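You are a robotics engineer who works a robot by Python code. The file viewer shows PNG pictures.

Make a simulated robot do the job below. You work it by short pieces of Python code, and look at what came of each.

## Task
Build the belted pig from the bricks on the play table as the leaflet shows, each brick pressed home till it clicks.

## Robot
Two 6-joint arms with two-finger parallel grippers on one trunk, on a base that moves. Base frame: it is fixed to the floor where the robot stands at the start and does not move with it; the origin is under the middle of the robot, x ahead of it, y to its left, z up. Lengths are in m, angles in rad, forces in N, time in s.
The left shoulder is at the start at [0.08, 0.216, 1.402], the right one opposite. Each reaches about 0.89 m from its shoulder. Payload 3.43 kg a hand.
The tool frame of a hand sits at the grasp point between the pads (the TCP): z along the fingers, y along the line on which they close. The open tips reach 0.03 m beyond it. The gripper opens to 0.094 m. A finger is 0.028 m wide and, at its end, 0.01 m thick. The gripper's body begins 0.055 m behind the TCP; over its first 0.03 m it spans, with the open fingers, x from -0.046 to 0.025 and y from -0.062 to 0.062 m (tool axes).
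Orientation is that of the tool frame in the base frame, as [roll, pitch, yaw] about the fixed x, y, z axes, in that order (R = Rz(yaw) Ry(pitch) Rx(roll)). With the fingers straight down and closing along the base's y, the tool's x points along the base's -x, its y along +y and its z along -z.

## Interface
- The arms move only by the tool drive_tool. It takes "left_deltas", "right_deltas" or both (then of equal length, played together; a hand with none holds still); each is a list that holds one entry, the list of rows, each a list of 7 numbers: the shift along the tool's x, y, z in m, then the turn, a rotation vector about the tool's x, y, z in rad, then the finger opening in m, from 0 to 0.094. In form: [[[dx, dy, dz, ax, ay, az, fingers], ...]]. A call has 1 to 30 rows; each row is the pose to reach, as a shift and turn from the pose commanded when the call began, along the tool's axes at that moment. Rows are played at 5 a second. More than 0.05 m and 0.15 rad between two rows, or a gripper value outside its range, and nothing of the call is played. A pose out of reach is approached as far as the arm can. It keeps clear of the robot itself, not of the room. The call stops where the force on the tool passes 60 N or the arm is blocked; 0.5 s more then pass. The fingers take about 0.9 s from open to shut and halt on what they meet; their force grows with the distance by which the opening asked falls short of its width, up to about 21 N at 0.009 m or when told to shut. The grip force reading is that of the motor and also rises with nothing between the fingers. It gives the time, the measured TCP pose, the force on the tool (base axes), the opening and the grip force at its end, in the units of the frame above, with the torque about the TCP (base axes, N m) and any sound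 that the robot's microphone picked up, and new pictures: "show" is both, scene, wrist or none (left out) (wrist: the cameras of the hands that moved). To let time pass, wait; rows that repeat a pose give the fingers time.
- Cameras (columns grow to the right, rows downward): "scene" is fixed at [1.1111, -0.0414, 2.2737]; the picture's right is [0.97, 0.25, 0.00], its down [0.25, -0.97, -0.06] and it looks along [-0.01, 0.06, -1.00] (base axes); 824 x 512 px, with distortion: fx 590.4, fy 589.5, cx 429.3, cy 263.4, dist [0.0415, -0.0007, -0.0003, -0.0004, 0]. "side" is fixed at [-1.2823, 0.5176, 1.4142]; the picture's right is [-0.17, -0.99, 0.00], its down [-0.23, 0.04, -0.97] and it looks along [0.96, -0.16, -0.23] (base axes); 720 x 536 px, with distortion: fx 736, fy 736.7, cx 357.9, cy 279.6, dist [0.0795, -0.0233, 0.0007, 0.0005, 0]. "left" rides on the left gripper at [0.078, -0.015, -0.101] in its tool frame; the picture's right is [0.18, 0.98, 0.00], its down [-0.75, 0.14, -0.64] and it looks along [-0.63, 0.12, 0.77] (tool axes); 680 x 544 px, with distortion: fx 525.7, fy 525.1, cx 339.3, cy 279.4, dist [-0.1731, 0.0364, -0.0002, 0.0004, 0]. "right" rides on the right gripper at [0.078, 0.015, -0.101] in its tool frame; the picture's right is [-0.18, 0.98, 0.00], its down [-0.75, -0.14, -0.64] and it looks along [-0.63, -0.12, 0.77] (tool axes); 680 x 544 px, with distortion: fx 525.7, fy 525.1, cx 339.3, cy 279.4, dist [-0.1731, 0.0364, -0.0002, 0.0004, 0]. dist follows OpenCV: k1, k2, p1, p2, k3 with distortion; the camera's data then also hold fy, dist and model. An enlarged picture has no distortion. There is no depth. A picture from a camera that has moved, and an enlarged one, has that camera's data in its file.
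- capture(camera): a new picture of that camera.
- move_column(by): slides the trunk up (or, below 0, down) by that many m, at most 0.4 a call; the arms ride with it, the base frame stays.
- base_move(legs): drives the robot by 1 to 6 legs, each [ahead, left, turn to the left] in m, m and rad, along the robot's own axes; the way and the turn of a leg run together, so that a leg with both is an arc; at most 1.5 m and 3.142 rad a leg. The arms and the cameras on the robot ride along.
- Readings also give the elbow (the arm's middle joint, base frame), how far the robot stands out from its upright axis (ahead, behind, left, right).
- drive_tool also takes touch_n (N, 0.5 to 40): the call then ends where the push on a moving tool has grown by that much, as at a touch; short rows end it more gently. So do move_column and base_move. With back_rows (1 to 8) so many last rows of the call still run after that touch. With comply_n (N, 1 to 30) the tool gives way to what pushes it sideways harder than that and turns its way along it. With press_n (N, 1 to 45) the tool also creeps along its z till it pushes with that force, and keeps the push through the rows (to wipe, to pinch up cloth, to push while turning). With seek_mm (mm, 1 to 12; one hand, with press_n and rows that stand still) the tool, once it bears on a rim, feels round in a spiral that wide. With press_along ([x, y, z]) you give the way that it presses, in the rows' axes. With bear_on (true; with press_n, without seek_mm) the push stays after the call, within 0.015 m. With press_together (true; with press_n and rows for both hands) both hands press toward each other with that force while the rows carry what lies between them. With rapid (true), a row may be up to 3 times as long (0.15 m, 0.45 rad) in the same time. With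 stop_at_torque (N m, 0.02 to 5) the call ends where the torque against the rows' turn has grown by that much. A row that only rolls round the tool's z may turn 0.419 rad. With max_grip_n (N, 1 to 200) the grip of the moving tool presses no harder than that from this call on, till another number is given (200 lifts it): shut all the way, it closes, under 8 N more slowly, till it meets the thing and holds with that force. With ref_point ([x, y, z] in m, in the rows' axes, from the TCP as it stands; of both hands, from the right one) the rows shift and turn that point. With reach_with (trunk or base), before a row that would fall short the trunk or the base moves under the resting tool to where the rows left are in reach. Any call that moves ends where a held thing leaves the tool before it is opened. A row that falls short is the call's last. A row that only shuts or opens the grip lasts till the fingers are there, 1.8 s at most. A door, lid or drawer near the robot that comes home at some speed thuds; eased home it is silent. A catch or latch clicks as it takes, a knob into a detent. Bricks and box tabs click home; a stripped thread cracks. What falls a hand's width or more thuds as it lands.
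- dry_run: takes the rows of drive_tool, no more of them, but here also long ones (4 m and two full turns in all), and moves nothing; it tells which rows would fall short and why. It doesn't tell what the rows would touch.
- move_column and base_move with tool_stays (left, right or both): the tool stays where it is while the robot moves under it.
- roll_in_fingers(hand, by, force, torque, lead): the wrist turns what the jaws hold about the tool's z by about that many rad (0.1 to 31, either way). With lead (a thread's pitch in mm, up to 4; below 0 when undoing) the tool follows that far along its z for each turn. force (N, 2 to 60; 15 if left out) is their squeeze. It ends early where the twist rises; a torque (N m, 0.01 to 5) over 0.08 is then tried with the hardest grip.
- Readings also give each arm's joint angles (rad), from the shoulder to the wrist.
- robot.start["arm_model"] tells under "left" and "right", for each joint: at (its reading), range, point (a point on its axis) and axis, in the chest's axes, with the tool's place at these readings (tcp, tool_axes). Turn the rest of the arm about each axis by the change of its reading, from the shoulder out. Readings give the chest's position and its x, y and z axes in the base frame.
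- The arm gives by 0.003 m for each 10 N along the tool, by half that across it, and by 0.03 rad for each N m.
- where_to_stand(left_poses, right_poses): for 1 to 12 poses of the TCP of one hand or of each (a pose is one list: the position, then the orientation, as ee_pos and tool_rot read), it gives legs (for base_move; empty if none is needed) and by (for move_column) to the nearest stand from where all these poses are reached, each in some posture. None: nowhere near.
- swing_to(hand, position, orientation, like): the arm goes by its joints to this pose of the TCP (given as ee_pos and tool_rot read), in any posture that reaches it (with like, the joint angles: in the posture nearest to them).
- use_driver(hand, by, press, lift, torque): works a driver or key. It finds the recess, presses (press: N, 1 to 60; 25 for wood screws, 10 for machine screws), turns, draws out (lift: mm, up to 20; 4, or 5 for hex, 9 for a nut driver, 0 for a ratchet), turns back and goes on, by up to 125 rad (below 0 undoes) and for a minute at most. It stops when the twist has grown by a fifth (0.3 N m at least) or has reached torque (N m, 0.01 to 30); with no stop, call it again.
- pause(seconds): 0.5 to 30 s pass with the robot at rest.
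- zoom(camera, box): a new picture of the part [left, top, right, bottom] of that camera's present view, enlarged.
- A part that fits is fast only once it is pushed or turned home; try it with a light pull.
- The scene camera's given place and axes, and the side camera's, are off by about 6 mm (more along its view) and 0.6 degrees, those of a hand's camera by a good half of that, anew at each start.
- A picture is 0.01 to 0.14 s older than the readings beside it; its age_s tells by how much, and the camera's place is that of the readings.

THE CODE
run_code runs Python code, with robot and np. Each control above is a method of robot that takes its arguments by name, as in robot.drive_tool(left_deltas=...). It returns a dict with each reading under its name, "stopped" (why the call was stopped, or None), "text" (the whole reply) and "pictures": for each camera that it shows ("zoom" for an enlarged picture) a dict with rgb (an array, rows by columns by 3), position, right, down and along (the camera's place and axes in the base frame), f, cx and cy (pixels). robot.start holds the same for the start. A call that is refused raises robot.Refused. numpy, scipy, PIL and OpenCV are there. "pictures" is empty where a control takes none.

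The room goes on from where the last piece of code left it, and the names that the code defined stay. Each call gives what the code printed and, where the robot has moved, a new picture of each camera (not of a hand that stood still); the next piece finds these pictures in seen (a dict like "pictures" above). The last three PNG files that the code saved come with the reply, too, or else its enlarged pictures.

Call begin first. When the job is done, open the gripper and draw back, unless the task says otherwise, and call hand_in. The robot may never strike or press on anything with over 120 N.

Request:
begin()

```text
The code runs in /workdir/runs/start0.
clock: 0.0
left_ee_pos: [0.5755, 0.2735, 0.987]
left_tool_rot: [3.14, 0.001, -3.141]
left_wrist_force: [0.0, -0.5, 0.4]
left_moment: [0.0, 0.03, -0.01]
left_finger_gap: 0.094
left_grasp_force: 0.0
left_joint angles: [0.119, 0.464, 0.0, 1.539, 0.0, -2.004, -0.119]
left_elbow: [0.2738, 0.2393, 1.0942]
right_ee_pos: [0.5909, -0.2973, 0.9333]
right_tool_rot: [-3.141, 0.002, 3.141]
right_wrist_force: [-0.8, -0.3, -0.2]
right_moment: [0.0, 0.02, -0.02]
right_finger_gap: 0.0938
right_grasp_force: 0.1
right_joint angles: [0.159, 0.482, 0.0, 1.335, 0.0, -1.817, -0.159]
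right_elbow: [0.2751, -0.2468, 1.0988]
trunk travel left (down, up): [-0.733, 0.107]
robot x, y, heading: [0.0013, 0.0002, -0.0]
stands out: [0.637, 0.363, 0.369, 0.367]
chest position: [0.0008, -0.0011, 1.4009]
chest axes: [[1.0, 0.0, -0.0003], [0.0, 1.0, 0.0], [0.0003, 0.0, 1.0]]
at 0 s; pictures: scene, right, left, side
```

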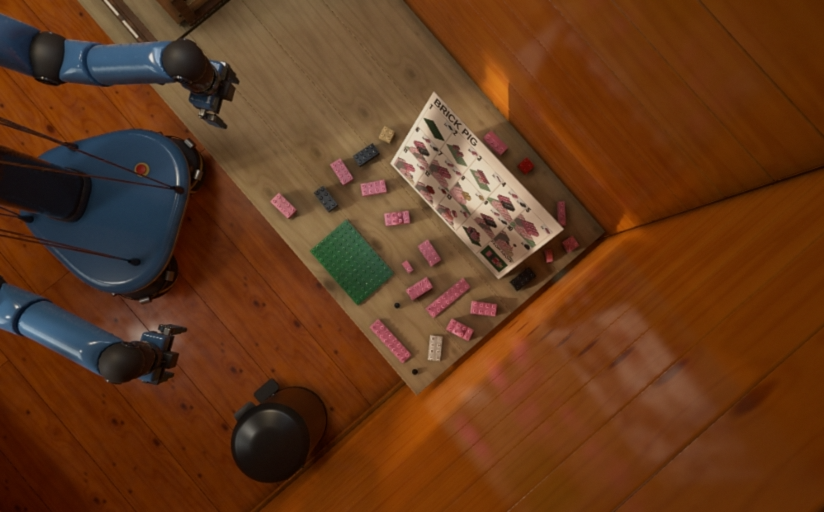

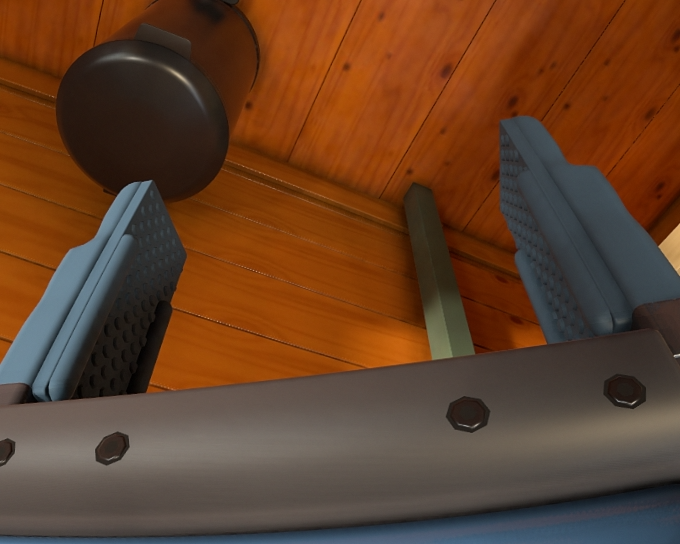

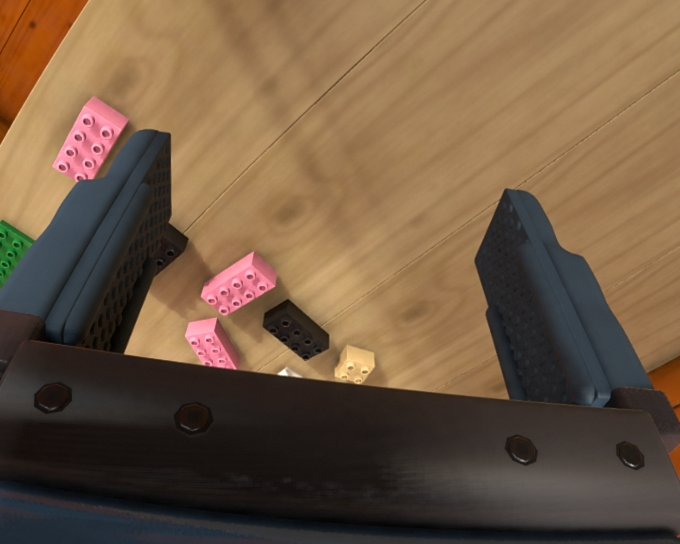

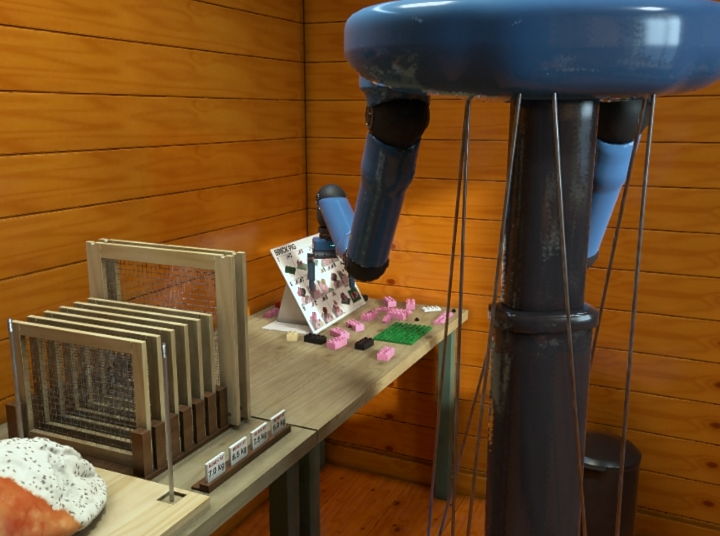

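```python
print(robot.start.keys())
for k,v in robot.start.items():
    if k!='pictures': print(k, v)
for c,p in robot.start['pictures'].items():
    print(c,{k:(v if k!='rgb' else v.shape) for k,v in p.items()})
r=robot.zoom(camera='scene', box=[380,80,580,290])
r=robot.zoom(camera='scene', box=[260,110,620,400])
r=robot.zoom(camera='side', box=[255,225,385,345])
```

```text
dict_keys(['stopped', 'text', 'clock', 'left_ee_pos', 'left_tool_rot', 'left_wrist_force', 'left_moment', 'left_finger_gap', 'left_grasp_force', 'left_joint angles', 'left_elbow', 'right_ee_pos', 'right_tool_rot', 'right_wrist_force', 'right_moment', 'right_finger_gap', 'right_grasp_force', 'right_joint angles', 'right_elbow', 'trunk travel left (down, up)', 'robot x, y, heading', 'stands out', 'chest position', 'chest axes', 'pictures', 'arm_model'])
stopped None
text clock: 0.0
left_ee_pos: [0.5755, 0.2735, 0.987]
left_tool_rot: [3.14, 0.001, -3.141]
left_wrist_force: [0.0, -0.5, 0.4]
left_moment: [0.0, 0.03, -0.01]
left_finger_gap: 0.094
left_grasp_force: 0.0
left_joint angles: [0.119, 0.464, 0.0, 1.539, 0.0, -2.004, -0.119]
left_elbow: [0.2738, 0.2393, 1.0942]
right_ee_pos: [0.5909, -0.2973, 0.9333]
right_tool_rot: [-3.141, 0.002, 3.141]
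right_wrist_force: [-0.8, -0.3, -0.2]
right_moment: [0.0, 0.02, -0.02]
right_finger_gap: 0.0938
right_grasp_force: 0.1
right_joint angles: [0.159, 0.482, 0.0, 1.335, 0.0, -1.817, -0.159]
right_elbow: [0.2751, -0.2468, 1.0988]
trunk travel left (down, up): [-0.733, 0.107]
robot x, y, heading: [0.0013, 0.0002, -0.0]
stands out: [0.637, 0.363, 0.369, 0.367]
chest position: [0.0008, -0.0011, 1.4009]
chest axes: [[1.0, 0.0, -0.0003], [0.0, 1.0, 0.0], [0.0003, 0.0, 1.0]]
clock 0.0
left_ee_pos [0.5755, 0.2735, 0.987]
left_tool_rot [3.14, 0.001, -3.141]
left_wrist_force [0.0, -0.5, 0.4]
left_moment [0.0, 0.03, -0.01]
left_finger_gap 0.094
left_grasp_force 0.0
left_joint angles [0.119, 0.464, 0.0, 1.539, 0.0, -2.004, -0.119]
left_elbow [0.2738, 0.2393, 1.0942]
right_ee_pos [0.5909, -0.2973, 0.9333]
right_tool_rot [-3.141, 0.002, 3.141]
right_wrist_force [-0.8, -0.3, -0.2]
right_moment [0.0, 0.02, -0.02]
right_finger_gap 0.0938
right_grasp_force 0.1
right_joint angles [0.159, 0.482, 0.0, 1.335, 0.0, -1.817, -0.159]
right_elbow [0.2751, -0.2468, 1.0988]
trunk travel left (down, up) [-0.733, 0.107]
robot x, y, heading [0.0013, 0.0002, -0.0]
stands out [0.637, 0.363, 0.369, 0.367]
chest position [0.0008, -0.0011, 1.4009]
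chest axes [[1.0, 0.0, -0.0003], [0.0, 1.0, 0.0], [0.0003, 0.0, 1.0]]
arm_model {'left': {'at': [0.11781, 0.46478, 0.0, 1.53868, 0.0, -2.00364, -0.11781], 'range': [[-1.8675, 1.8675], [-1.15192, 2.16421], [0.0, 0.0], [0.03491, 2.56563], [-2.86234, 2.86234], [-2.00713, 2.00713], [-3.00197, 3.00197]], 'point': [[0.0796, 0.2156, 0.1021], [0.0796, 0.2156, 0.0002], [0.128, 0.2214, -0.0969], [0.2739, 0.2386, -0.3071], [0.3809, 0.2513, -0.298], [0.5756, 0.2744, -0.2074], [0.5756, 0.2744, -0.2774]], 'axis': [[-0.0003, 0.0, 1.0], [0.1176, -0.9931, 0.0], [0.0, 0.0, 0.0], [0.1176, -0.9931, 0.0], [-0.9014, -0.1068, -0.4197], [0.1176, -0.9931, 0.0], [-0.0003, 0.0, 1.0]], 'slides': [False, False, False, False, False, False, False], 'tcp': [0.5756, 0.2744, -0.4124], 'tool_axes': [[-1.0, -0.0001, -0.0003], [-0.0001, 1.0, 0.0], [0.0003, 0.0, -1.0]]}, 'right': {'at': [0.15865, 0.48101, 0.0, 1.33535, 0.0, -1.81636, -0.15865], 'range': [[-1.8675, 1.8675], [-1.15192, 2.16421], [0.0, 0.0], [0.03491, 2.56563], [-2.86234, 2.86234], [-2.00713, 2.00713], [-3.00197, 3.00197]], 'point': [[0.0796, -0.2156, 0.1021], [0.0796, -0.2156, 0.0002], [0.1293, -0.2236, -0.0961], [0.2777, -0.2473, -0.3039], [0.3839, -0.2643, -0.3151], [0.5907, -0.2974, -0.2625], [0.5907, -0.2974, -0.3325]], 'axis': [[0.0003, 0.0, -1.0], [-0.1579, -0.9874, 0.0], [0.0, 0.0, 0.0], [-0.1579, -0.9874, 0.0], [0.9578, -0.1532, 0.2433], [-0.158, -0.9874, 0.0], [0.0003, -0.0001, -1.0]], 'slides': [False, False, False, False, False, False, False], 'tcp': [0.5908, -0.2974, -0.4675], 'tool_axes': [[-1.0, 0.0001, -0.0003], [0.0001, 1.0, -0.0001], [0.0003, -0.0001, -1.0]]}}
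scene {'position': array([ 1.1111, -0.0414,  2.2737]), 'right': array([0.9688, 0.248 , 0.    ]), 'down': array([ 0.2475, -0.967 , -0.0606]), 'along': array([-0.015 ,  0.0587, -0.9982]), 'f': 590.4, 'cx': 429.3, 'cy': 263.4, 'fy': 589.5, 'dist': array([ 0.0415, -0.0007, -0.0003, -0.0004,  0.    ]), 'model': 'radial', 'age_s': 0.02, 'rgb': (512, 824, 3)}
right {'position': array([ 0.5145, -0.2843,  1.0342]), 'right': array([1.831e-01, 9.831e-01, 1.000e-04]), 'down': array([ 0.7545, -0.1405,  0.6411]), 'along': array([ 0.6302, -0.1173, -0.7675]), 'f': 525.7, 'cx': 339.3, 'cy': 279.4, 'fy': 525.1, 'dist': array([-0.1731,  0.0364, -0.0002,  0.0004,  0.    ]), 'model': 'radial', 'age_s': 0.024, 'rgb': (544, 680, 3)}
left {'position': array([0.4981, 0.2594, 1.0907]), 'right': array([-1.848e-01,  9.828e-01,  1.000e-04]), 'down': array([0.7535, 0.1416, 0.6421]), 'along': array([ 0.631 ,  0.1187, -0.7667]), 'f': 525.7, 'cx': 339.3, 'cy': 279.4, 'fy': 525.1, 'dist': array([-0.1731,  0.0364, -0.0002,  0.0004,  0.    ]), 'model': 'radial', 'age_s': 0.028, 'rgb': (544, 680, 3)}
side {'position': array([-1.2823,  0.5176,  1.4142]), 'right': array([-0.1651, -0.9863,  0.    ]), 'down': array([-0.2275,  0.0381, -0.973 ]), 'along': array([ 0.9597, -0.1607, -0.2307]), 'f': 736.0, 'cx': 357.9, 'cy': 279.6, 'fy': 736.7, 'dist': array([ 0.0795, -0.0233,  0.0007,  0.0005,  0.    ]), 'model': 'radial', 'age_s': 0.039, 'rgb': (536, 720, 3)}
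at 0 s; pictures: 002_zoom.png, 003_zoom.png, 004_zoom.png
```

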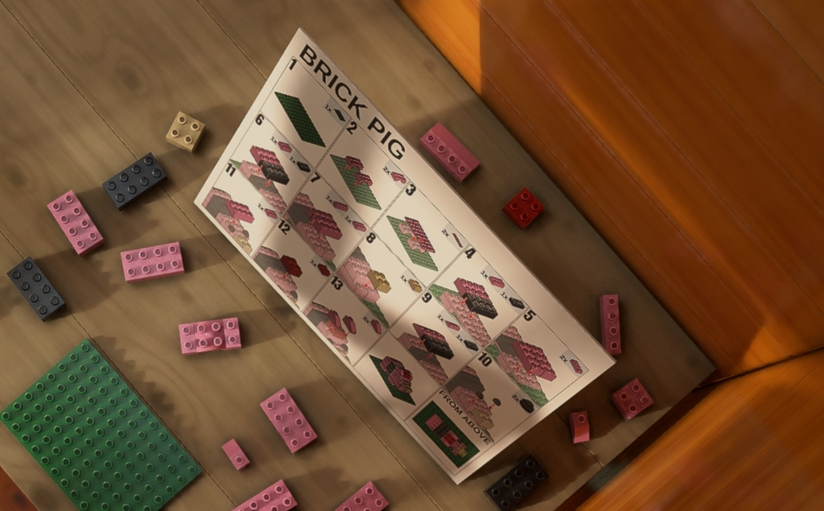

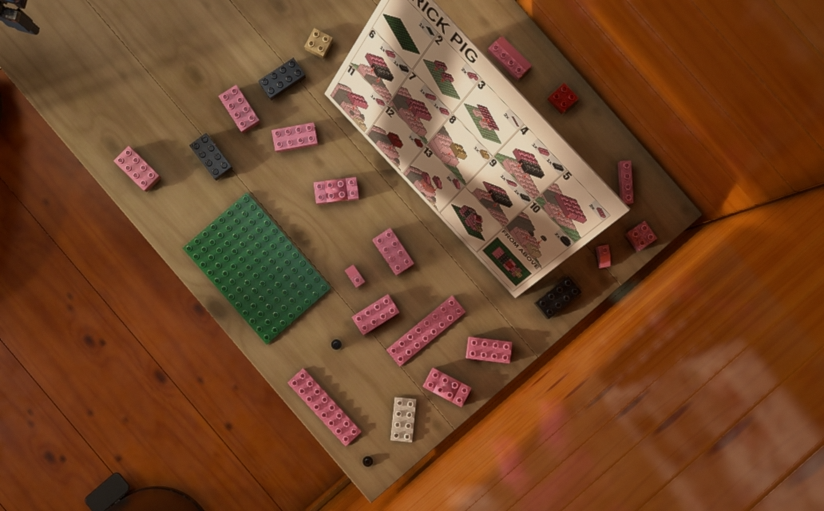

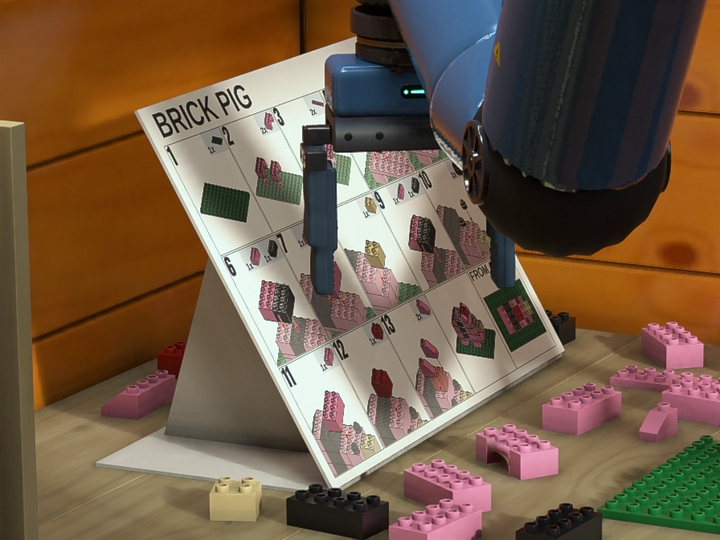

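```python
import cv2
from PIL import Image
from scipy.spatial.transform import Rotation as Rot
np.set_printoptions(precision=4, suppress=True, linewidth=160)
def ray(p,uv):
    uv=np.array(uv,float).reshape(-1,2)
    K=np.array([[p['f'],0,p['cx']],[0,p.get('fy',p['f']),p['cy']],[0,0,1]])
    d=p.get('dist',None)
    if d is None: d=np.zeros(5)
    n=cv2.undistortPointsIter(uv.reshape(-1,1,2),K,np.array(d,float),None,None,(cv2.TERM_CRITERIA_COUNT|cv2.TERM_CRITERIA_EPS,50,1e-9)).reshape(-1,2)
    r=n[:,:1]*p['right']+n[:,1:]*p['down']+p['along']
    return r/np.linalg.norm(r,axis=1,keepdims=True)
def onz(p,uv,z):
    r=ray(p,uv); t=(z-p['position'][2])/r[:,2]
    return p['position']+r*t[:,None]
def proj(p,X):
    X=np.array(X,float).reshape(-1,3)-p['position']
    c=np.stack([X@p['right'],X@p['down'],X@p['along']],1)
    K=np.array([[p['f'],0,p['cx']],[0,p.get('fy',p['f']),p['cy']],[0,0,1]])
    d=p.get('dist',None)
    if d is None: d=np.zeros(5)
    return cv2.projectPoints(c.reshape(-1,1,3),np.zeros(3),np.zeros(3),K,np.array(d,float))[0].reshape(-1,2)
def tri(obs):
    A=np.zeros((3,3));b=np.zeros(3)
    for p,uv in obs:
        r=ray(p,uv)[0];M=np.eye(3)-np.outer(r,r);A+=M;b+=M@p['position']
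    X=np.linalg.solve(A,b)
    return X,[np.linalg.norm(np.cross(X-p['position'],ray(p,uv)[0])) for p,uv in obs]
S=robot.start['pictures']
print(tri([(S['scene'],(386,134)),(S['side'],(292,335)),(S['left'],(355,369))]))
print(tri([(S['scene'],(283,206)),(S['side'],(386,351)),(S['left'],(88,145))]))
print(tri([(S['scene'],(433,93)),(S['side'],(270,249))]))
print(tri([(S['scene'],(390,163)),(S['side'],(314,334))]))
r=robot.zoom(camera='scene', box=[385,85,505,205])
print({k:v for k,v in r['pictures']['zoom'].items() if k!='rgb'}, r['pictures']['zoom']['rgb'].shape)
r=robot.zoom(camera='scene', box=[430,150,570,285])
r=robot.zoom(camera='scene', box=[360,240,520,390])
```

```text
(array([0.8966, 0.355 , 0.7309]), [np.float64(0.005002966567896504), np.float64(0.008852056554028957), np.float64(0.010330443927886943)])
(array([0.6859, 0.1034, 0.7337]), [np.float64(0.007201778281212612), np.float64(0.0066359535107643934), np.float64(0.008647396814461859)])
(array([1.005 , 0.4113, 0.9729]), [np.float64(0.003258851887172546), np.float64(0.0032588518871725634)])
(array([0.9197, 0.2867, 0.7146]), [np.float64(0.0019231488539269003), np.float64(0.0019231488539269209)])
{'position': array([ 1.1111, -0.0414,  2.2737]), 'right': array([0.9688, 0.248 , 0.    ]), 'down': array([ 0.2475, -0.967 , -0.0606]), 'along': array([-0.015 ,  0.0587, -0.9982]), 'f': 2523.7, 'cx': 344.8, 'cy': 760.6, 'age_s': 0.02} (511, 824, 3)
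at 0 s; pictures: 005_zoom.png, 006_zoom.png, 007_zoom.png
```

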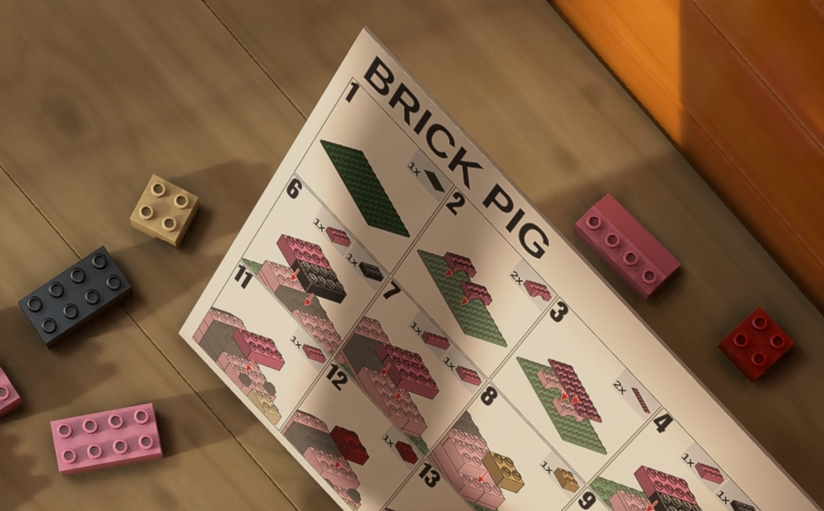

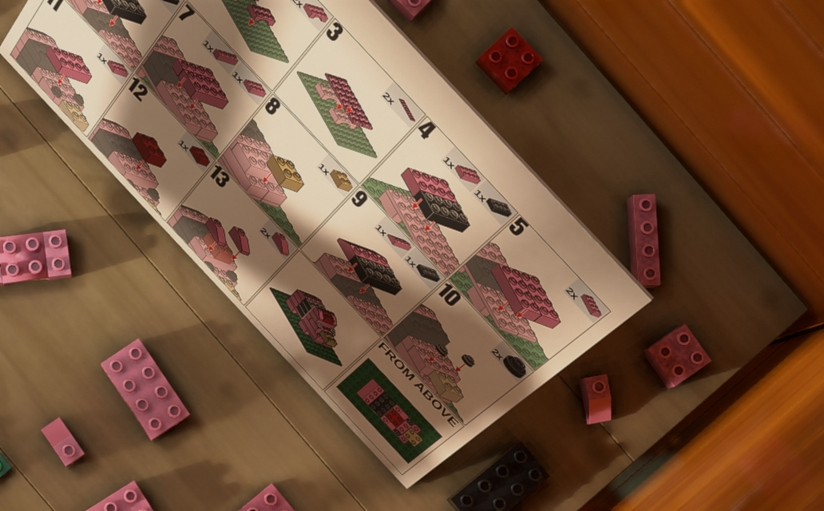

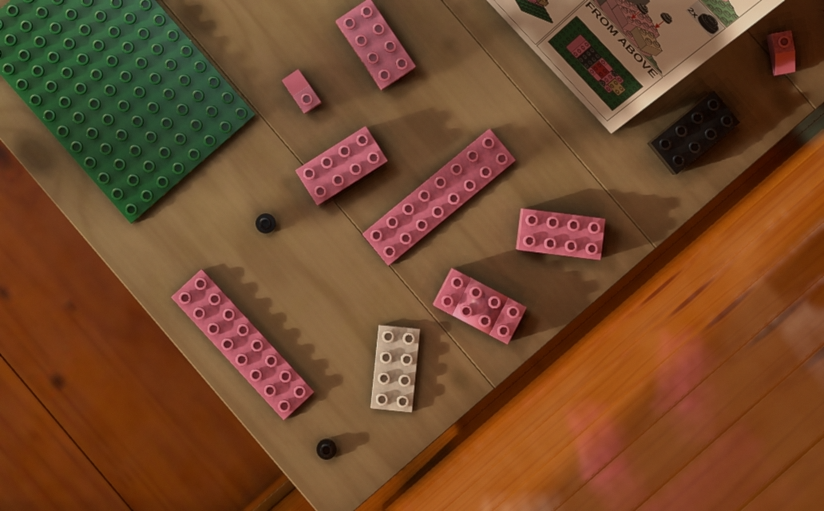

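```python
sc=S['scene']
ZT=0.712
for n,uv,z in [('near corner',(417,394),ZT),('far corner',(605,233),ZT),('near edge',(200,138),ZT),('near edge2',(110,33),ZT),('far edge',(404,0),ZT),
  ('plate a',(349,219),ZT),('plate b',(393,273),ZT),('plate c',(359,305),ZT),('plate d',(311,251),ZT),
  ('leaf bl',(390,163),ZT),('leaf br',(498,279),ZT),('leaf tl',(433,93),0.97),('leaf tr',(563,229),0.97),
  ('bin top',(270,443),0.55),('bin bot',(295,412),0),('wall floor',(400,384),0),('wall floor2',(260,505),0),('base corner',(178,275),0.1),('base corner2',(200,160),0.1)]:
    print(n,onz(sc,uv,z)[0])
print(tri([(S['scene'],(563,229)),(S['side'],(333,230))]))
print(tri([(S['scene'],(498,279)),(S['side'],(367,301))]))
print(tri([(S['scene'],(417,394)),(S['side'],(468,313))]))
print(tri([(S['scene'],(270,443)),(S['side'],(608,447)),(S['right'],(143,118))]))
r=robot.zoom(camera='scene', box=[0,0,412,256])
r=robot.zoom(camera='scene', box=[0,256,412,512])
r=robot.zoom(camera='side', box=[300,280,480,380])
```

```text
near corner [ 1.1414 -0.2888  0.712 ]
far corner [1.5185 0.2441 0.712 ]
near edge [0.4134 0.2235 0.712 ]
near edge2 [0.1111 0.436  0.712 ]
far edge [0.8446 0.7248 0.712 ]
plate a [0.8514 0.1122 0.712 ]
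plate b [1.0009 0.0019 0.712 ]
plate c [ 0.9354 -0.1021  0.712 ]
plate d [0.776  0.0046 0.712 ]
leaf bl [0.9191 0.2853 0.712 ]
leaf br [1.2739 0.0554 0.712 ]
leaf tl [1.0045 0.4089 0.97  ]
leaf tr [1.3595 0.1828 0.97  ]
bin top [ 0.7725 -0.5508  0.55  ]
bin bot [ 0.7248 -0.58    0.    ]
wall floor [ 1.0831 -0.3813  0.    ]
wall floor2 [ 0.6898 -0.9397  0.    ]
base corner [ 0.1991 -0.1827  0.1   ]
base corner2 [0.1618 0.2478 0.1   ]
(array([1.3579, 0.1752, 0.9711]), [np.float64(0.007416587693774335), np.float64(0.0074165876937742625)])
(array([1.2734, 0.0555, 0.7183]), [np.float64(0.0004905503425610562), np.float64(0.0004905503425611035)])
(array([ 1.1426, -0.2886,  0.6941]), [np.float64(0.0031768155757004317), np.float64(0.0031768155757001875)])
(array([ 0.7334, -0.6115,  0.353 ]), [np.float64(0.0023793395046376033), np.float64(0.010703165147643886), np.float64(0.008420216817005456)])
at 0 s; pictures: 008_zoom.png, 009_zoom.png, 010_zoom.png
```

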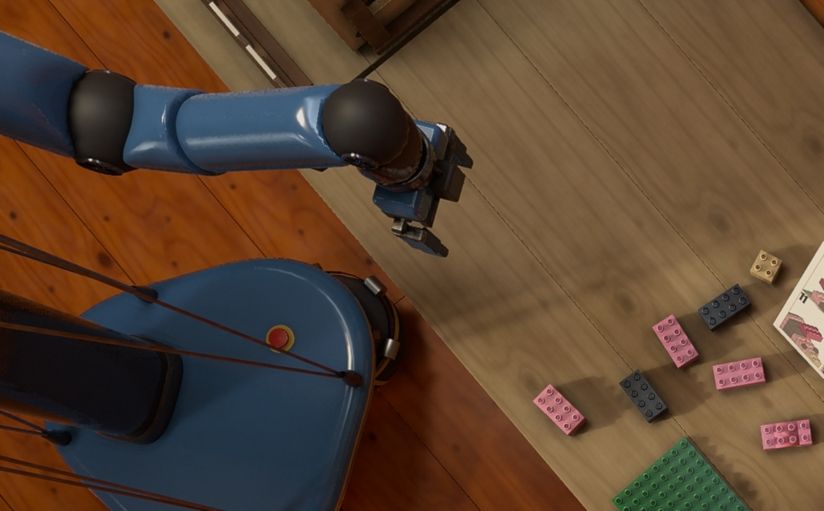

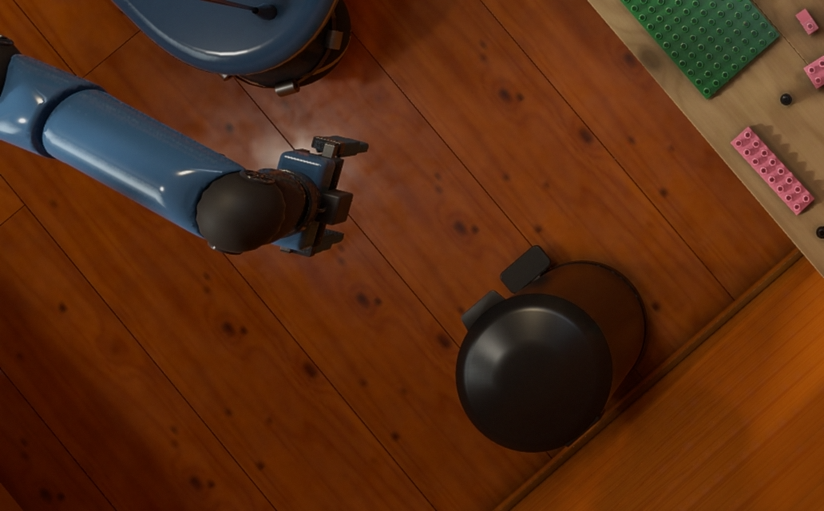

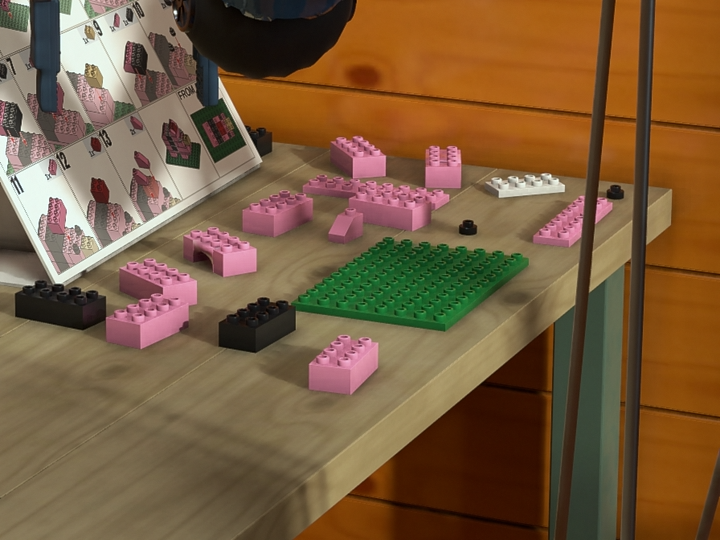

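```python
TH=np.arctan2(-0.5755,0.818)
U=np.array([np.cos(TH),np.sin(TH),0]);V=np.array([-np.sin(TH),np.cos(TH),0]);Zv=np.array([0,0,1.])
O=np.array([1.1414,-0.2888,0])
def T2B(u,v,z): return O+u*U+v*V+z*Zv
def B2T(X):
    X=np.array(X,float); return np.stack([(X-O)@U,(X-O)@V,X[...,2]],-1)
for n,uv,z in [('pedal',(257,394),0.03),('pedal',(272,379),0.03),('wallfloor',(400,384),0),('wheelR',(150,302),0.08),('wheelL',(203,172),0.08),('frames',(190,28),0.75),('cable',(179,189),0.3)]:
    X=onz(sc,uv,z)[0];print(n,X,B2T(X))
ST=dict(robot.start)
GR={'left':0.094,'right':0.094}
def upd(r):
    global ST
    for k,v in r.items():
        if k!='pictures': ST[k]=v
    return r
def pos(h): return np.array(ST[h+'_ee_pos'],float)
def rot(h): return Rot.from_euler('xyz',ST[h+'_tool_rot']).as_matrix()
def Rdown(yaw):
    # yaw: direction (base) in which the camera looks, i.e. of -tool x
    c,s=np.cos(yaw),np.sin(yaw)
    return np.array([[-c,-s,0],[-s,c,0],[0,0,-1.]])
def mkrows(h,p,R=None,g=None,step=0.04,astep=0.12,hold=0,n=None):
    p0,R0=pos(h),rot(h)
    if R is None:R=R0
    if g is None:g=GR[h]
    d=R0.T@(np.array(p,float)-p0); w=Rot.from_matrix(R0.T@R).as_rotvec()
    if n is None: n=max(1,int(np.ceil(max(np.linalg.norm(d)/step,np.linalg.norm(w)/astep))))
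    rows=[list(d*(i+1)/n)+list(w*(i+1)/n)+[g] for i in range(n)]
    rows+= [rows[-1]]*hold
    return [[float(x) for x in r] for r in rows]
def brief(h):
    return f"{h} T{B2T(pos(h))} rpy{ST[h+'_tool_rot']} F{ST[h+'_wrist_force']} M{ST[h+'_moment']} gap {ST[h+'_finger_gap']} gf {ST[h+'_grasp_force']} t={ST['clock']}"
def drive(h,rows,quiet=False,**kw):
    r=upd(robot.drive_tool(**{h+'_deltas':[rows]},**kw))
    GR[h]=rows[-1][6]
    if not quiet or r['stopped']: print(brief(h),'| stop:',r['stopped'])
    return r
def goto(h,p,R=None,g=None,step=0.04,astep=0.12,hold=0,quiet=False,**kw):
    rows=mkrows(h,p,R,g,step,astep,hold)
    while len(rows)>30:
        r=drive(h,rows[:25],quiet=True,**kw)
        if r['stopped']: return r
        rows=mkrows(h,p,R,g,step,astep,hold)
    return drive(h,rows,quiet=quiet,**kw)
def dry(h,p,R=None):
    return robot.dry_run(**{h+'_deltas':[mkrows(h,p,R,step=0.08,astep=0.25)]})['text']
print(dry('left',[0.40,0.25,1.02]))
print(dry('right',[0.40,-0.25,1.02]))
```

```text
pedal [ 0.5753 -0.5434  0.03  ] [-0.3165 -0.534   0.03  ]
pedal [ 0.6144 -0.4765  0.03  ] [-0.323  -0.4567  0.03  ]
wallfloor [ 1.0831 -0.3813  0.    ] [ 0.0056 -0.1092  0.    ]
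wheelR [ 0.1199 -0.3047  0.08  ] [-0.8263 -0.6008  0.08  ]
wheelL [0.1757 0.2096 0.08  ] [-1.0766 -0.148   0.08  ]
frames [0.3295 0.491  0.75  ] [-1.1127  0.1706  0.75  ]
cable [0.2081 0.1089 0.3   ] [-0.9921 -0.2118  0.3   ]
left hand would fall short: row 1, 2, 3 (row 1: joint 5 at its end (1 is at the shoulder); short by 0.056 m and 0.0 rad; the last pose is in reach with the trunk moved by 0.1 m; with reach_with the robot looks for a place from which the rows are in reach)
right hand would fall short: row 2, 3 (row 2: joint 5 at its end (1 is at the shoulder); short by 0.068 m and 0.0 rad; the last pose is in reach with the trunk moved by 0.1 m; with reach_with the robot looks for a place from which the rows are in reach)
at 0 s; pictures: scene, side
```

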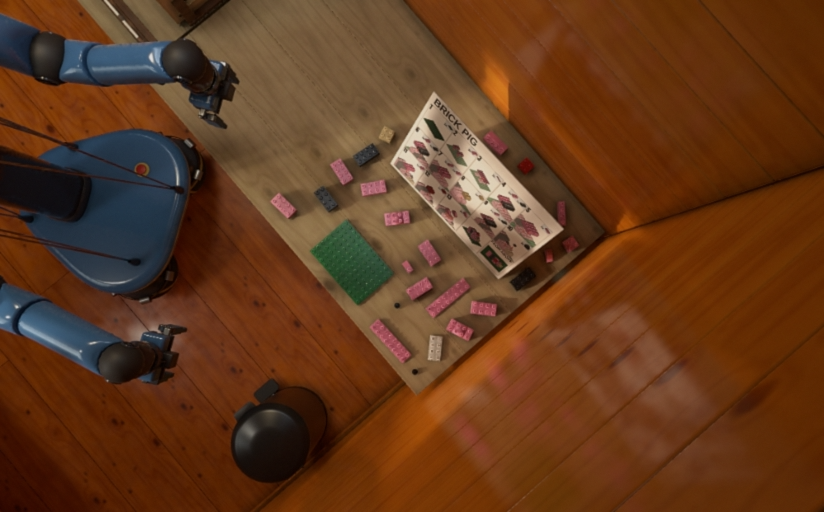

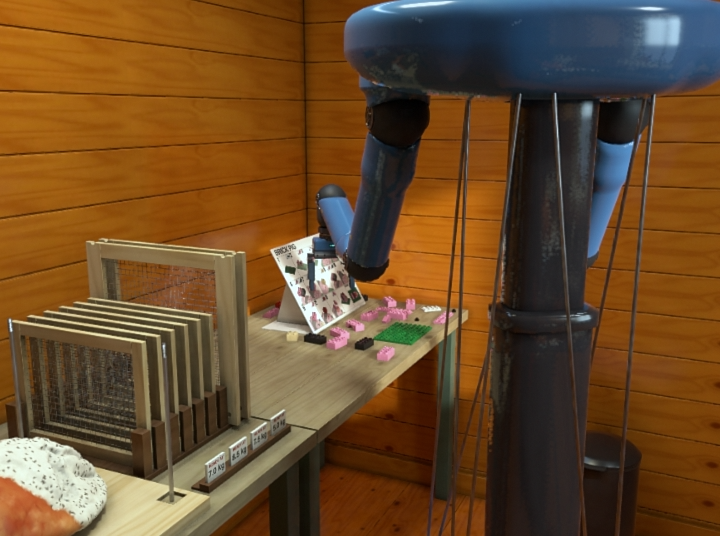

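```python
AM=robot.start['arm_model']
from scipy.optimize import least_squares
def fk(h,q):
    m=AM[h]; pts=np.array(m['point'],float); ax=np.array(m['axis'],float); at=np.array(m['at'])
    R=np.eye(3);t=np.zeros(3);P=[]
    for i in range(7):
        P.append(R@pts[i]+t)
        if np.linalg.norm(ax[i])<0.5: continue
        a=ax[i]/np.linalg.norm(ax[i]); Ri=Rot.from_rotvec(a*(q[i]-at[i])).as_matrix()
        t=t+R@(pts[i]-Ri@pts[i]); R=R@Ri
    return R@np.array(m['tcp'])+t, R@np.array(m['tool_axes']).T, np.array(P)
def chest(stand=None):
    if stand is None: return np.array(ST['chest position']),np.array(ST['chest axes']).T
    u,v,hd,z=stand  # hd in base frame
    return T2B(u,v,z),Rot.from_euler('z',hd).as_matrix()
def ik(h,p,R,stand=None,q0=None):
    c,Rc=chest(stand); pl=Rc.T@(np.array(p)-c); Rl=Rc.T@R
    idx=[0,1,3,4,5,6]; rg=np.array(AM[h]['range'])[idx]
    if q0 is None:q0=ST[h+'_joint angles']
    x0=np.clip(np.array(q0,float)[idx],rg[:,0]+1e-3,rg[:,1]-1e-3)
    def f(x):
        q=np.zeros(7);q[idx]=x;pp,RR,_=fk(h,q)
        return np.r_[pp-pl,0.2*Rot.from_matrix(RR.T@Rl).as_rotvec()]
    s=least_squares(f,x0,bounds=(rg[:,0],rg[:,1]),xtol=1e-6,ftol=1e-8,max_nfev=60)
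    q=np.zeros(7);q[idx]=s.x
    P=fk(h,q)[2]@Rc.T+c
    return q,np.linalg.norm(s.fun),P
upd(robot.move_column(by=0.09));print(ST['text'])
goto('left',[0.42,0.22,pos('left')[2]-0.06])
goto('right',[0.42,-0.22,1.02])
print(ST['text'])
print(ik('right',pos('right'),rot('right'))[:2])
```

```text
clock: 1.7
left_ee_pos: [0.5767, 0.2761, 1.0784]
left_tool_rot: [3.14, 0.001, -3.141]
left_wrist_force: [-0.1, 0.8, 0.0]
left_moment: [0.02, 0.0, -0.03]
left_finger_gap: 0.094
left_grasp_force: 0.0
left_joint angles: [0.119, 0.466, 0.0, 1.538, 0.0, -2.004, -0.119]
left_elbow: [0.2735, 0.2394, 1.1835]
right_ee_pos: [0.5913, -0.2988, 1.0232]
right_tool_rot: [-3.141, 0.002, 3.141]
right_wrist_force: [0.1, 0.5, 0.5]
right_moment: [-0.01, 0.04, -0.03]
right_finger_gap: 0.0938
right_grasp_force: 0.0
right_joint angles: [0.159, 0.48, 0.0, 1.337, 0.0, -1.817, -0.159]
right_elbow: [0.2776, -0.248, 1.1896]
trunk travel left (down, up): [-0.823, 0.017]
robot x, y, heading: [0.0012, 0.0002, -0.0]
stands out: [0.637, 0.363, 0.369, 0.367]
chest position: [-0.0006, 0.0002, 1.4911]
chest axes: [[1.0, 0.0, -0.0003], [0.0, 1.0, 0.0], [0.0003, 0.0, 1.0]]
left T[-0.8046  0.1071  1.0645] rpy[3.139, 0.009, 3.14] F[-0.3, 0.2, -0.1] M[0.01, -0.02, 0.0] gap 0.094 gf 0.0 t=2.4 | stop: None
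right T[-0.6274 -0.3571  1.0207] rpy[-3.141, 0.002, 3.141] F[0.5, -0.2, -0.8] M[-0.01, -0.03, -0.02] gap 0.0938 gf 0.0 t=4.1 | stop: None
clock: 4.1
left_ee_pos: [0.5462, 0.262, 1.0639]
left_tool_rot: [3.141, 0.007, 3.14]
left_wrist_force: [-0.9, 0.0, -0.2]
left_moment: [0.0, 0.0, 0.01]
left_finger_gap: 0.094
left_grasp_force: 0.0
left_joint angles: [0.099, 0.365, 0.0, 1.653, -0.002, -2.011, -0.099]
left_elbow: [0.2429, 0.2359, 1.1665]
right_ee_pos: [0.4228, -0.2199, 1.0207]
right_tool_rot: [-3.141, 0.002, 3.141]
right_wrist_force: [0.5, -0.2, -0.8]
right_moment: [-0.01, -0.03, -0.02]
right_finger_gap: 0.0938
right_grasp_force: 0.0
right_joint angles: [0.012, -0.002, 0.0, 1.998, 0.0, -1.995, -0.012]
right_elbow: [0.1162, -0.2142, 1.1304]
right joints allow a turn about the tool's z of: [2.967, -2.967]
trunk travel left (down, up): [-0.823, 0.017]
robot x, y, heading: [0.0013, 0.0002, -0.0]
stands out: [0.592, 0.363, 0.369, 0.367]
chest position: [0.0008, -0.0005, 1.4907]
chest axes: [[1.0, 0.0, -0.0007], [0.0, 1.0, 0.0001], [0.0007, -0.0001, 1.0]]
(array([ 0.0107,  0.0015,  0.    ,  1.9948, -0.0006, -1.9939, -0.0105]), np.float64(7.888127945889754e-10))
at 4 s; pictures: scene, right, left, side
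```

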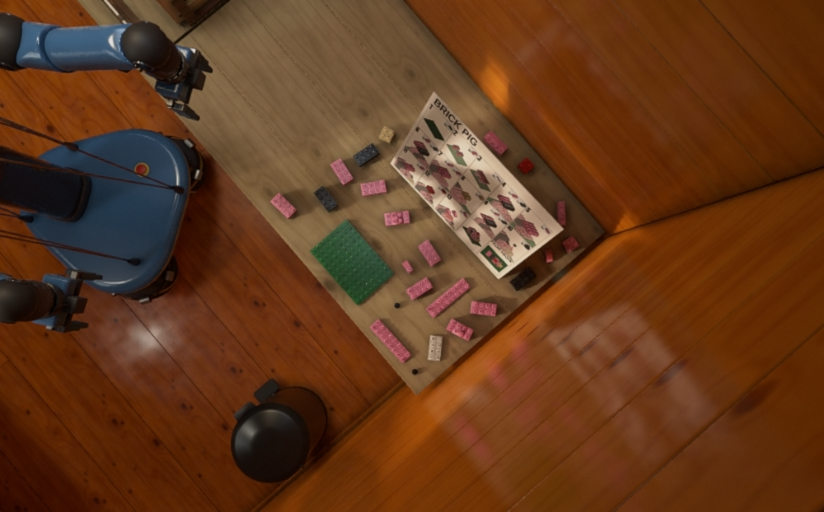

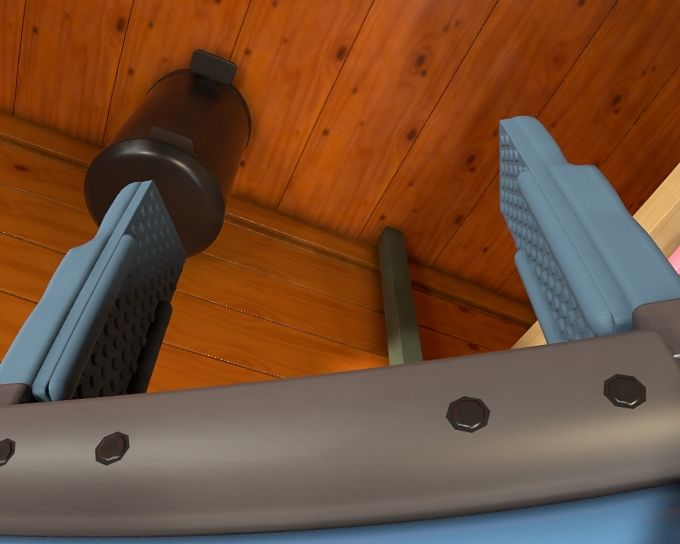

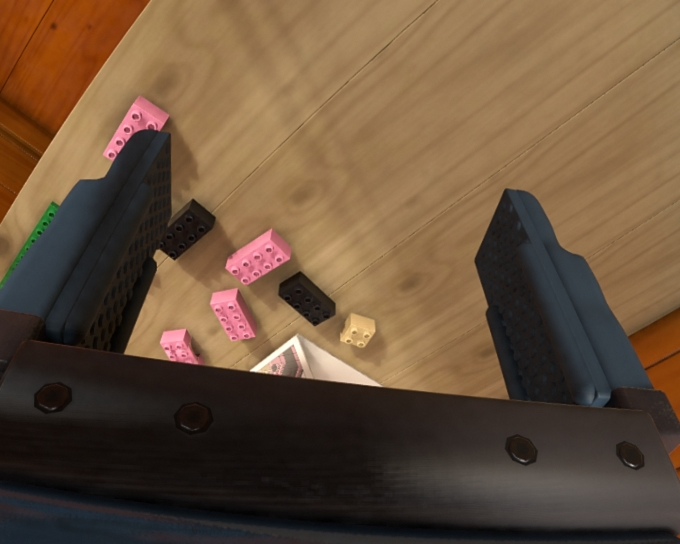

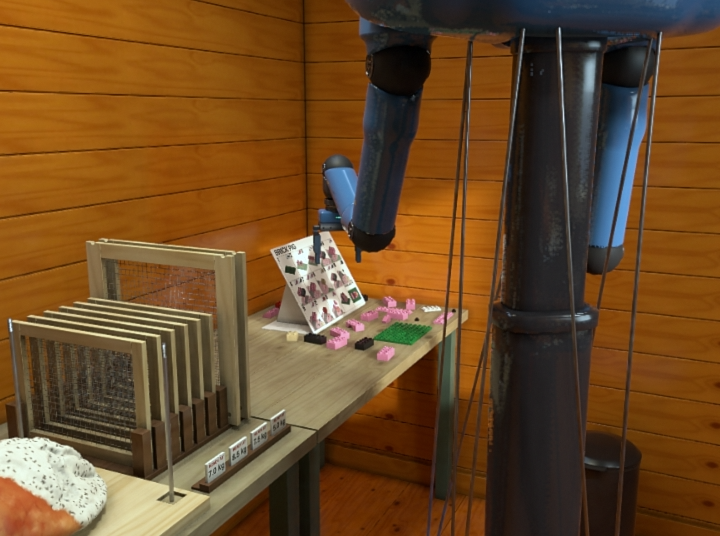

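```python
def extra(r):
    # lines of the reply that are not plain readings
    out=[]
    for l in r['text'].split('\n'):
        k=l.split(':')[0]
        if k in ('clock','trunk travel left (down, up)','robot x, y, heading','stands out','chest position','chest axes') : continue
        if any(k==h+s for h in('left','right') for s in('_ee_pos','_tool_rot','_wrist_force','_moment','_finger_gap','_grasp_force','_joint angles','_elbow')): continue
        if 'joints allow a turn' in l: continue
        out.append(l)
    return ' / '.join(out)
def drive(h,rows,quiet=False,**kw):
    r=upd(robot.drive_tool(**{h+'_deltas':[rows]},**kw))
    GR[h]=rows[-1][6]
    e=extra(r)
    if not quiet or r['stopped'] or e: print(brief(h),'| stop:',r['stopped'],'|',e)
    return r
def stand():
    x,y,hd=ST['robot x, y, heading']; t=B2T([x,y,0]); return np.array([t[0],t[1],hd,ST['chest position'][2]])
HD=TH+np.pi/2
def base_to(u,v,hd=HD,**kw):
    # straight translation + turn as separate legs
    x,y,h0=ST['robot x, y, heading']
    d=T2B(u,v,0)[:2]-[x,y]; c,s=np.cos(h0),np.sin(h0)
    legs=[]
    if np.linalg.norm(d)>0.003: legs.append([float(c*d[0]+s*d[1]),float(-s*d[0]+c*d[1]),0.])
    if abs(hd-h0)>0.005: legs.append([0.,0.,float(hd-h0)])
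    if not legs: return
    r=upd(robot.base_move(legs=legs,**kw)); print('stand',stand(),r['stopped'],extra(r)); return r
goto('left',[0.546,0.262,1.0])
goto('left',[0.40,0.22,1.0])
base_to(-0.95,-0.42,0.45)
base_to(-0.72,-0.40,HD)
print(ST['text'])
```

```text
left T[-0.8059  0.1073  1.0003] rpy[3.141, 0.007, 3.14] F[-0.6, -0.3, 1.1] M[-0.01, 0.02, 0.02] gap 0.094 gf 0.0 t=5.0 | stop: None | 
left T[-0.8953 -0.0092  0.9964] rpy[3.139, 0.009, 3.14] F[-0.5, 0.7, 0.9] M[-0.01, -0.02, -0.03] gap 0.094 gf 0.1 t=6.5 | stop: None | 
stand [-0.9521 -0.4191  0.452   1.491 ] None 
stand [-0.7202 -0.3997  0.944   1.4905] None 
clock: 12.7
left_ee_pos: [0.381, 0.2492, 0.9956]
left_tool_rot: [3.141, 0.008, -2.192]
left_wrist_force: [-0.1, -0.5, -0.3]
left_moment: [0.0, -0.01, 0.02]
left_finger_gap: 0.094
left_grasp_force: 0.0
left_joint angles: [0.005, -0.072, 0.0, 1.997, -0.002, -1.916, -0.005]
left_elbow: [0.2007, -0.0046, 1.1285]
right_ee_pos: [0.7482, 0.0109, 1.0203]
right_tool_rot: [-3.139, -0.001, -2.195]
right_wrist_force: [0.4, 0.1, -0.5]
right_moment: [0.04, -0.01, -0.02]
right_finger_gap: 0.0938
right_grasp_force: 0.0
right_joint angles: [0.012, 0.0, 0.0, 1.995, -0.002, -1.995, -0.012]
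right_elbow: [0.5666, -0.2348, 1.1264]
trunk travel left (down, up): [-0.822, 0.018]
robot x, y, heading: [0.3224, -0.2013, 0.944]
stands out: [0.468, 0.389, 0.374, 0.319]
chest position: [0.3241, -0.2036, 1.4905]
chest axes: [[0.5834, 0.8122, -0.0002], [-0.8122, 0.5834, -0.0004], [-0.0002, 0.0004, 1.0]]
at 13 s; pictures: scene, right, left, side
```

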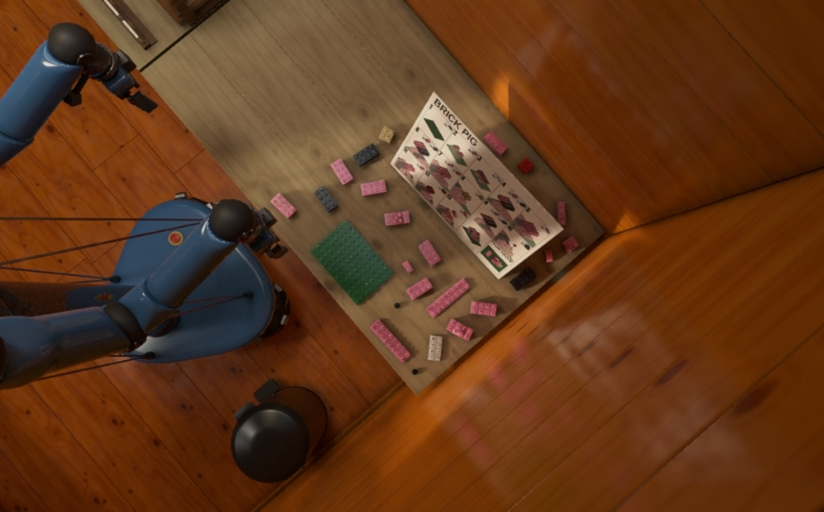

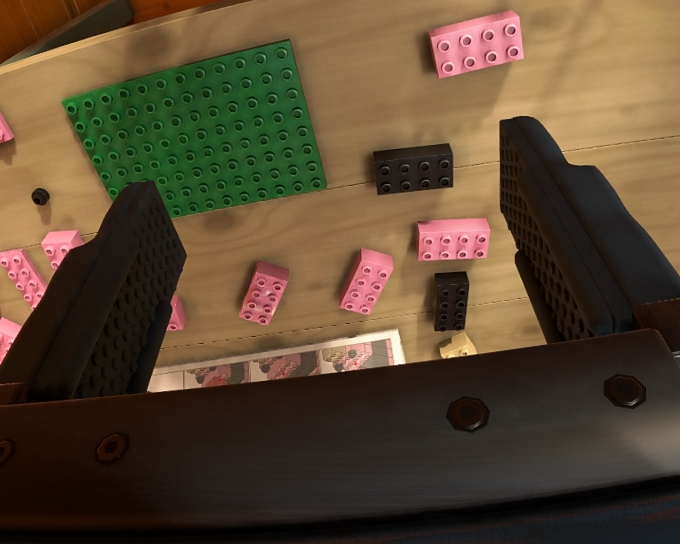

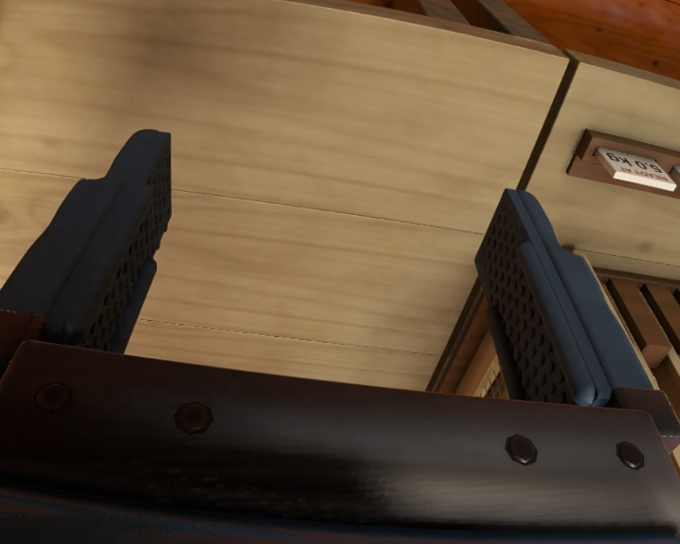

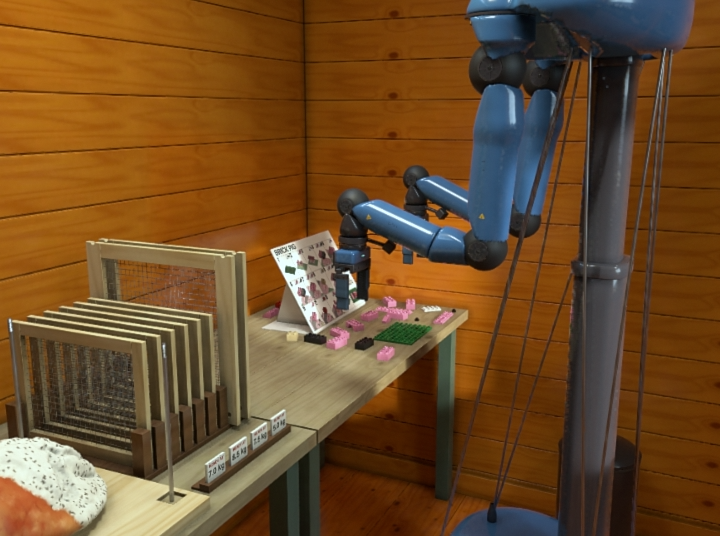

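```python
def camtool(h,p):
    R=rot(h); return R.T@(p['position']-pos(h)), R.T@np.stack([p['right'],p['down'],p['along']],1)
CT={h:camtool(h,seen[h]) for h in('left','right')}
print(CT)
def lookpose(h,cpos,target,uv=(340,170)):
    ct,Rct=CT[h]
    d=np.array(target)-cpos; d/=np.linalg.norm(d)
    # picture upside-down: picture 'down' is world up
    x=np.cross(Zv,d); x/=np.linalg.norm(x); y=np.cross(d,x)
    Rw=np.stack([x,y,d],1)
    a=np.array([(uv[0]-339.3)/525.7,(uv[1]-279.4)/525.1,1]);a/=np.linalg.norm(a)
    xa=np.array([1,0,0.])-a*a[0];xa/=np.linalg.norm(xa);ya=np.cross(a,xa)
    Rc=Rw@np.stack([xa,ya,a],1).T
    R=Rc@Rct.T
    return cpos-R@ct,R
p,R=lookpose('right',T2B(-0.36,-0.02,1.10),T2B(-0.32,0.426,0.843),(345,165))
print(B2T(p),R,ik('right',p,R)[:2]); print(dry('right',p,R))
```

```text
{'left': (array([ 0.0757, -0.0142, -0.1005]), array([[ 0.182 , -0.7541, -0.6311],
       [ 0.9833,  0.1382,  0.1184],
       [-0.0022, -0.6421,  0.7665]])), 'right': (array([ 0.0807,  0.0151, -0.1017]), array([[-0.1827, -0.7537, -0.6313],
       [ 0.9832, -0.1416, -0.1157],
       [-0.0022, -0.6418,  0.7669]]))}
[-0.3472  0.1032  1.0584] [[-0.4011 -0.8441  0.3561]
 [-0.7491  0.5259  0.4026]
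 [-0.5271 -0.1053 -0.8432]] (array([ 0.4104,  0.0193,  0.    ,  1.9925,  0.1656, -1.4676, -0.4774]), np.float64(3.3389919180161494e-11))
every row is in reach
at 13 s; pictures: scene, side
```

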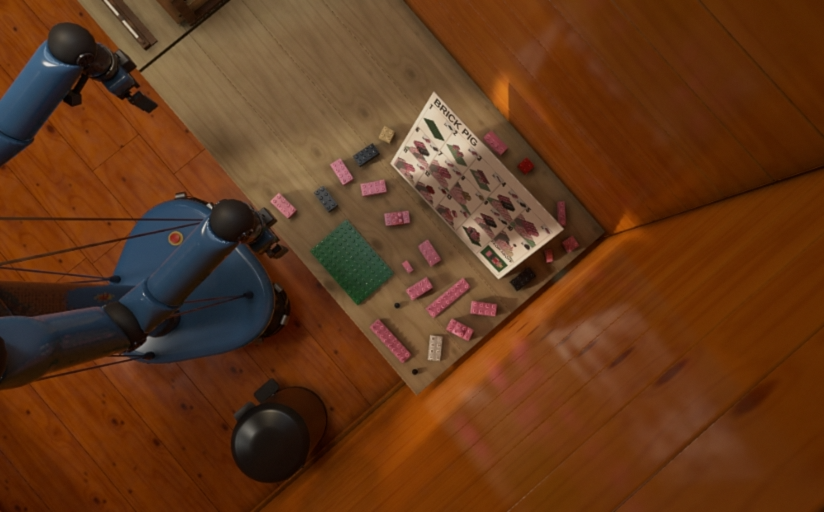

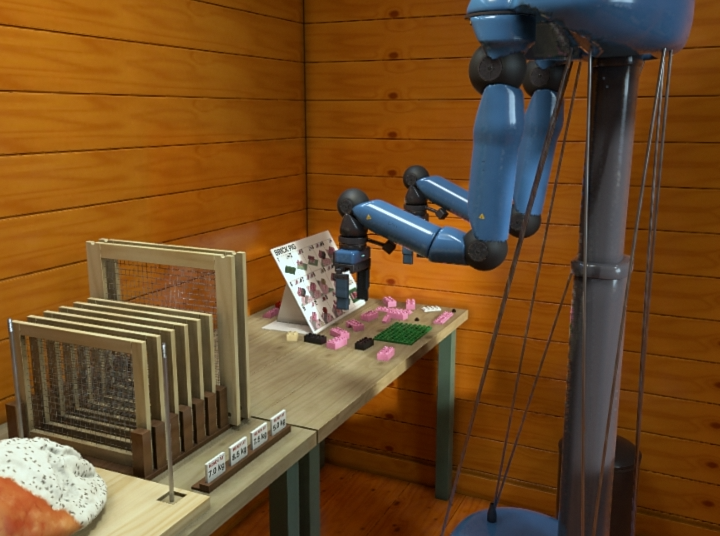

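```python
goto('right',p,R)
c=robot.capture(camera='right'); P1=c['pictures']['right']; print(camtool('right',P1)); print(c['text'])
```

```text
right T[-0.3461  0.1001  1.0596] rpy[-3.018, 0.551, -2.06] F[0.7, 0.7, 0.4] M[-0.04, 0.01, -0.01] gap 0.0938 gf 0.0 t=14.2 | stop: None | 
(array([ 0.0766,  0.0145, -0.1008]), array([[-0.1836, -0.7539, -0.6307],
       [ 0.983 , -0.1412, -0.1173],
       [-0.0006, -0.6416,  0.7671]]))
taken
at 14 s; pictures: scene, right, side
```

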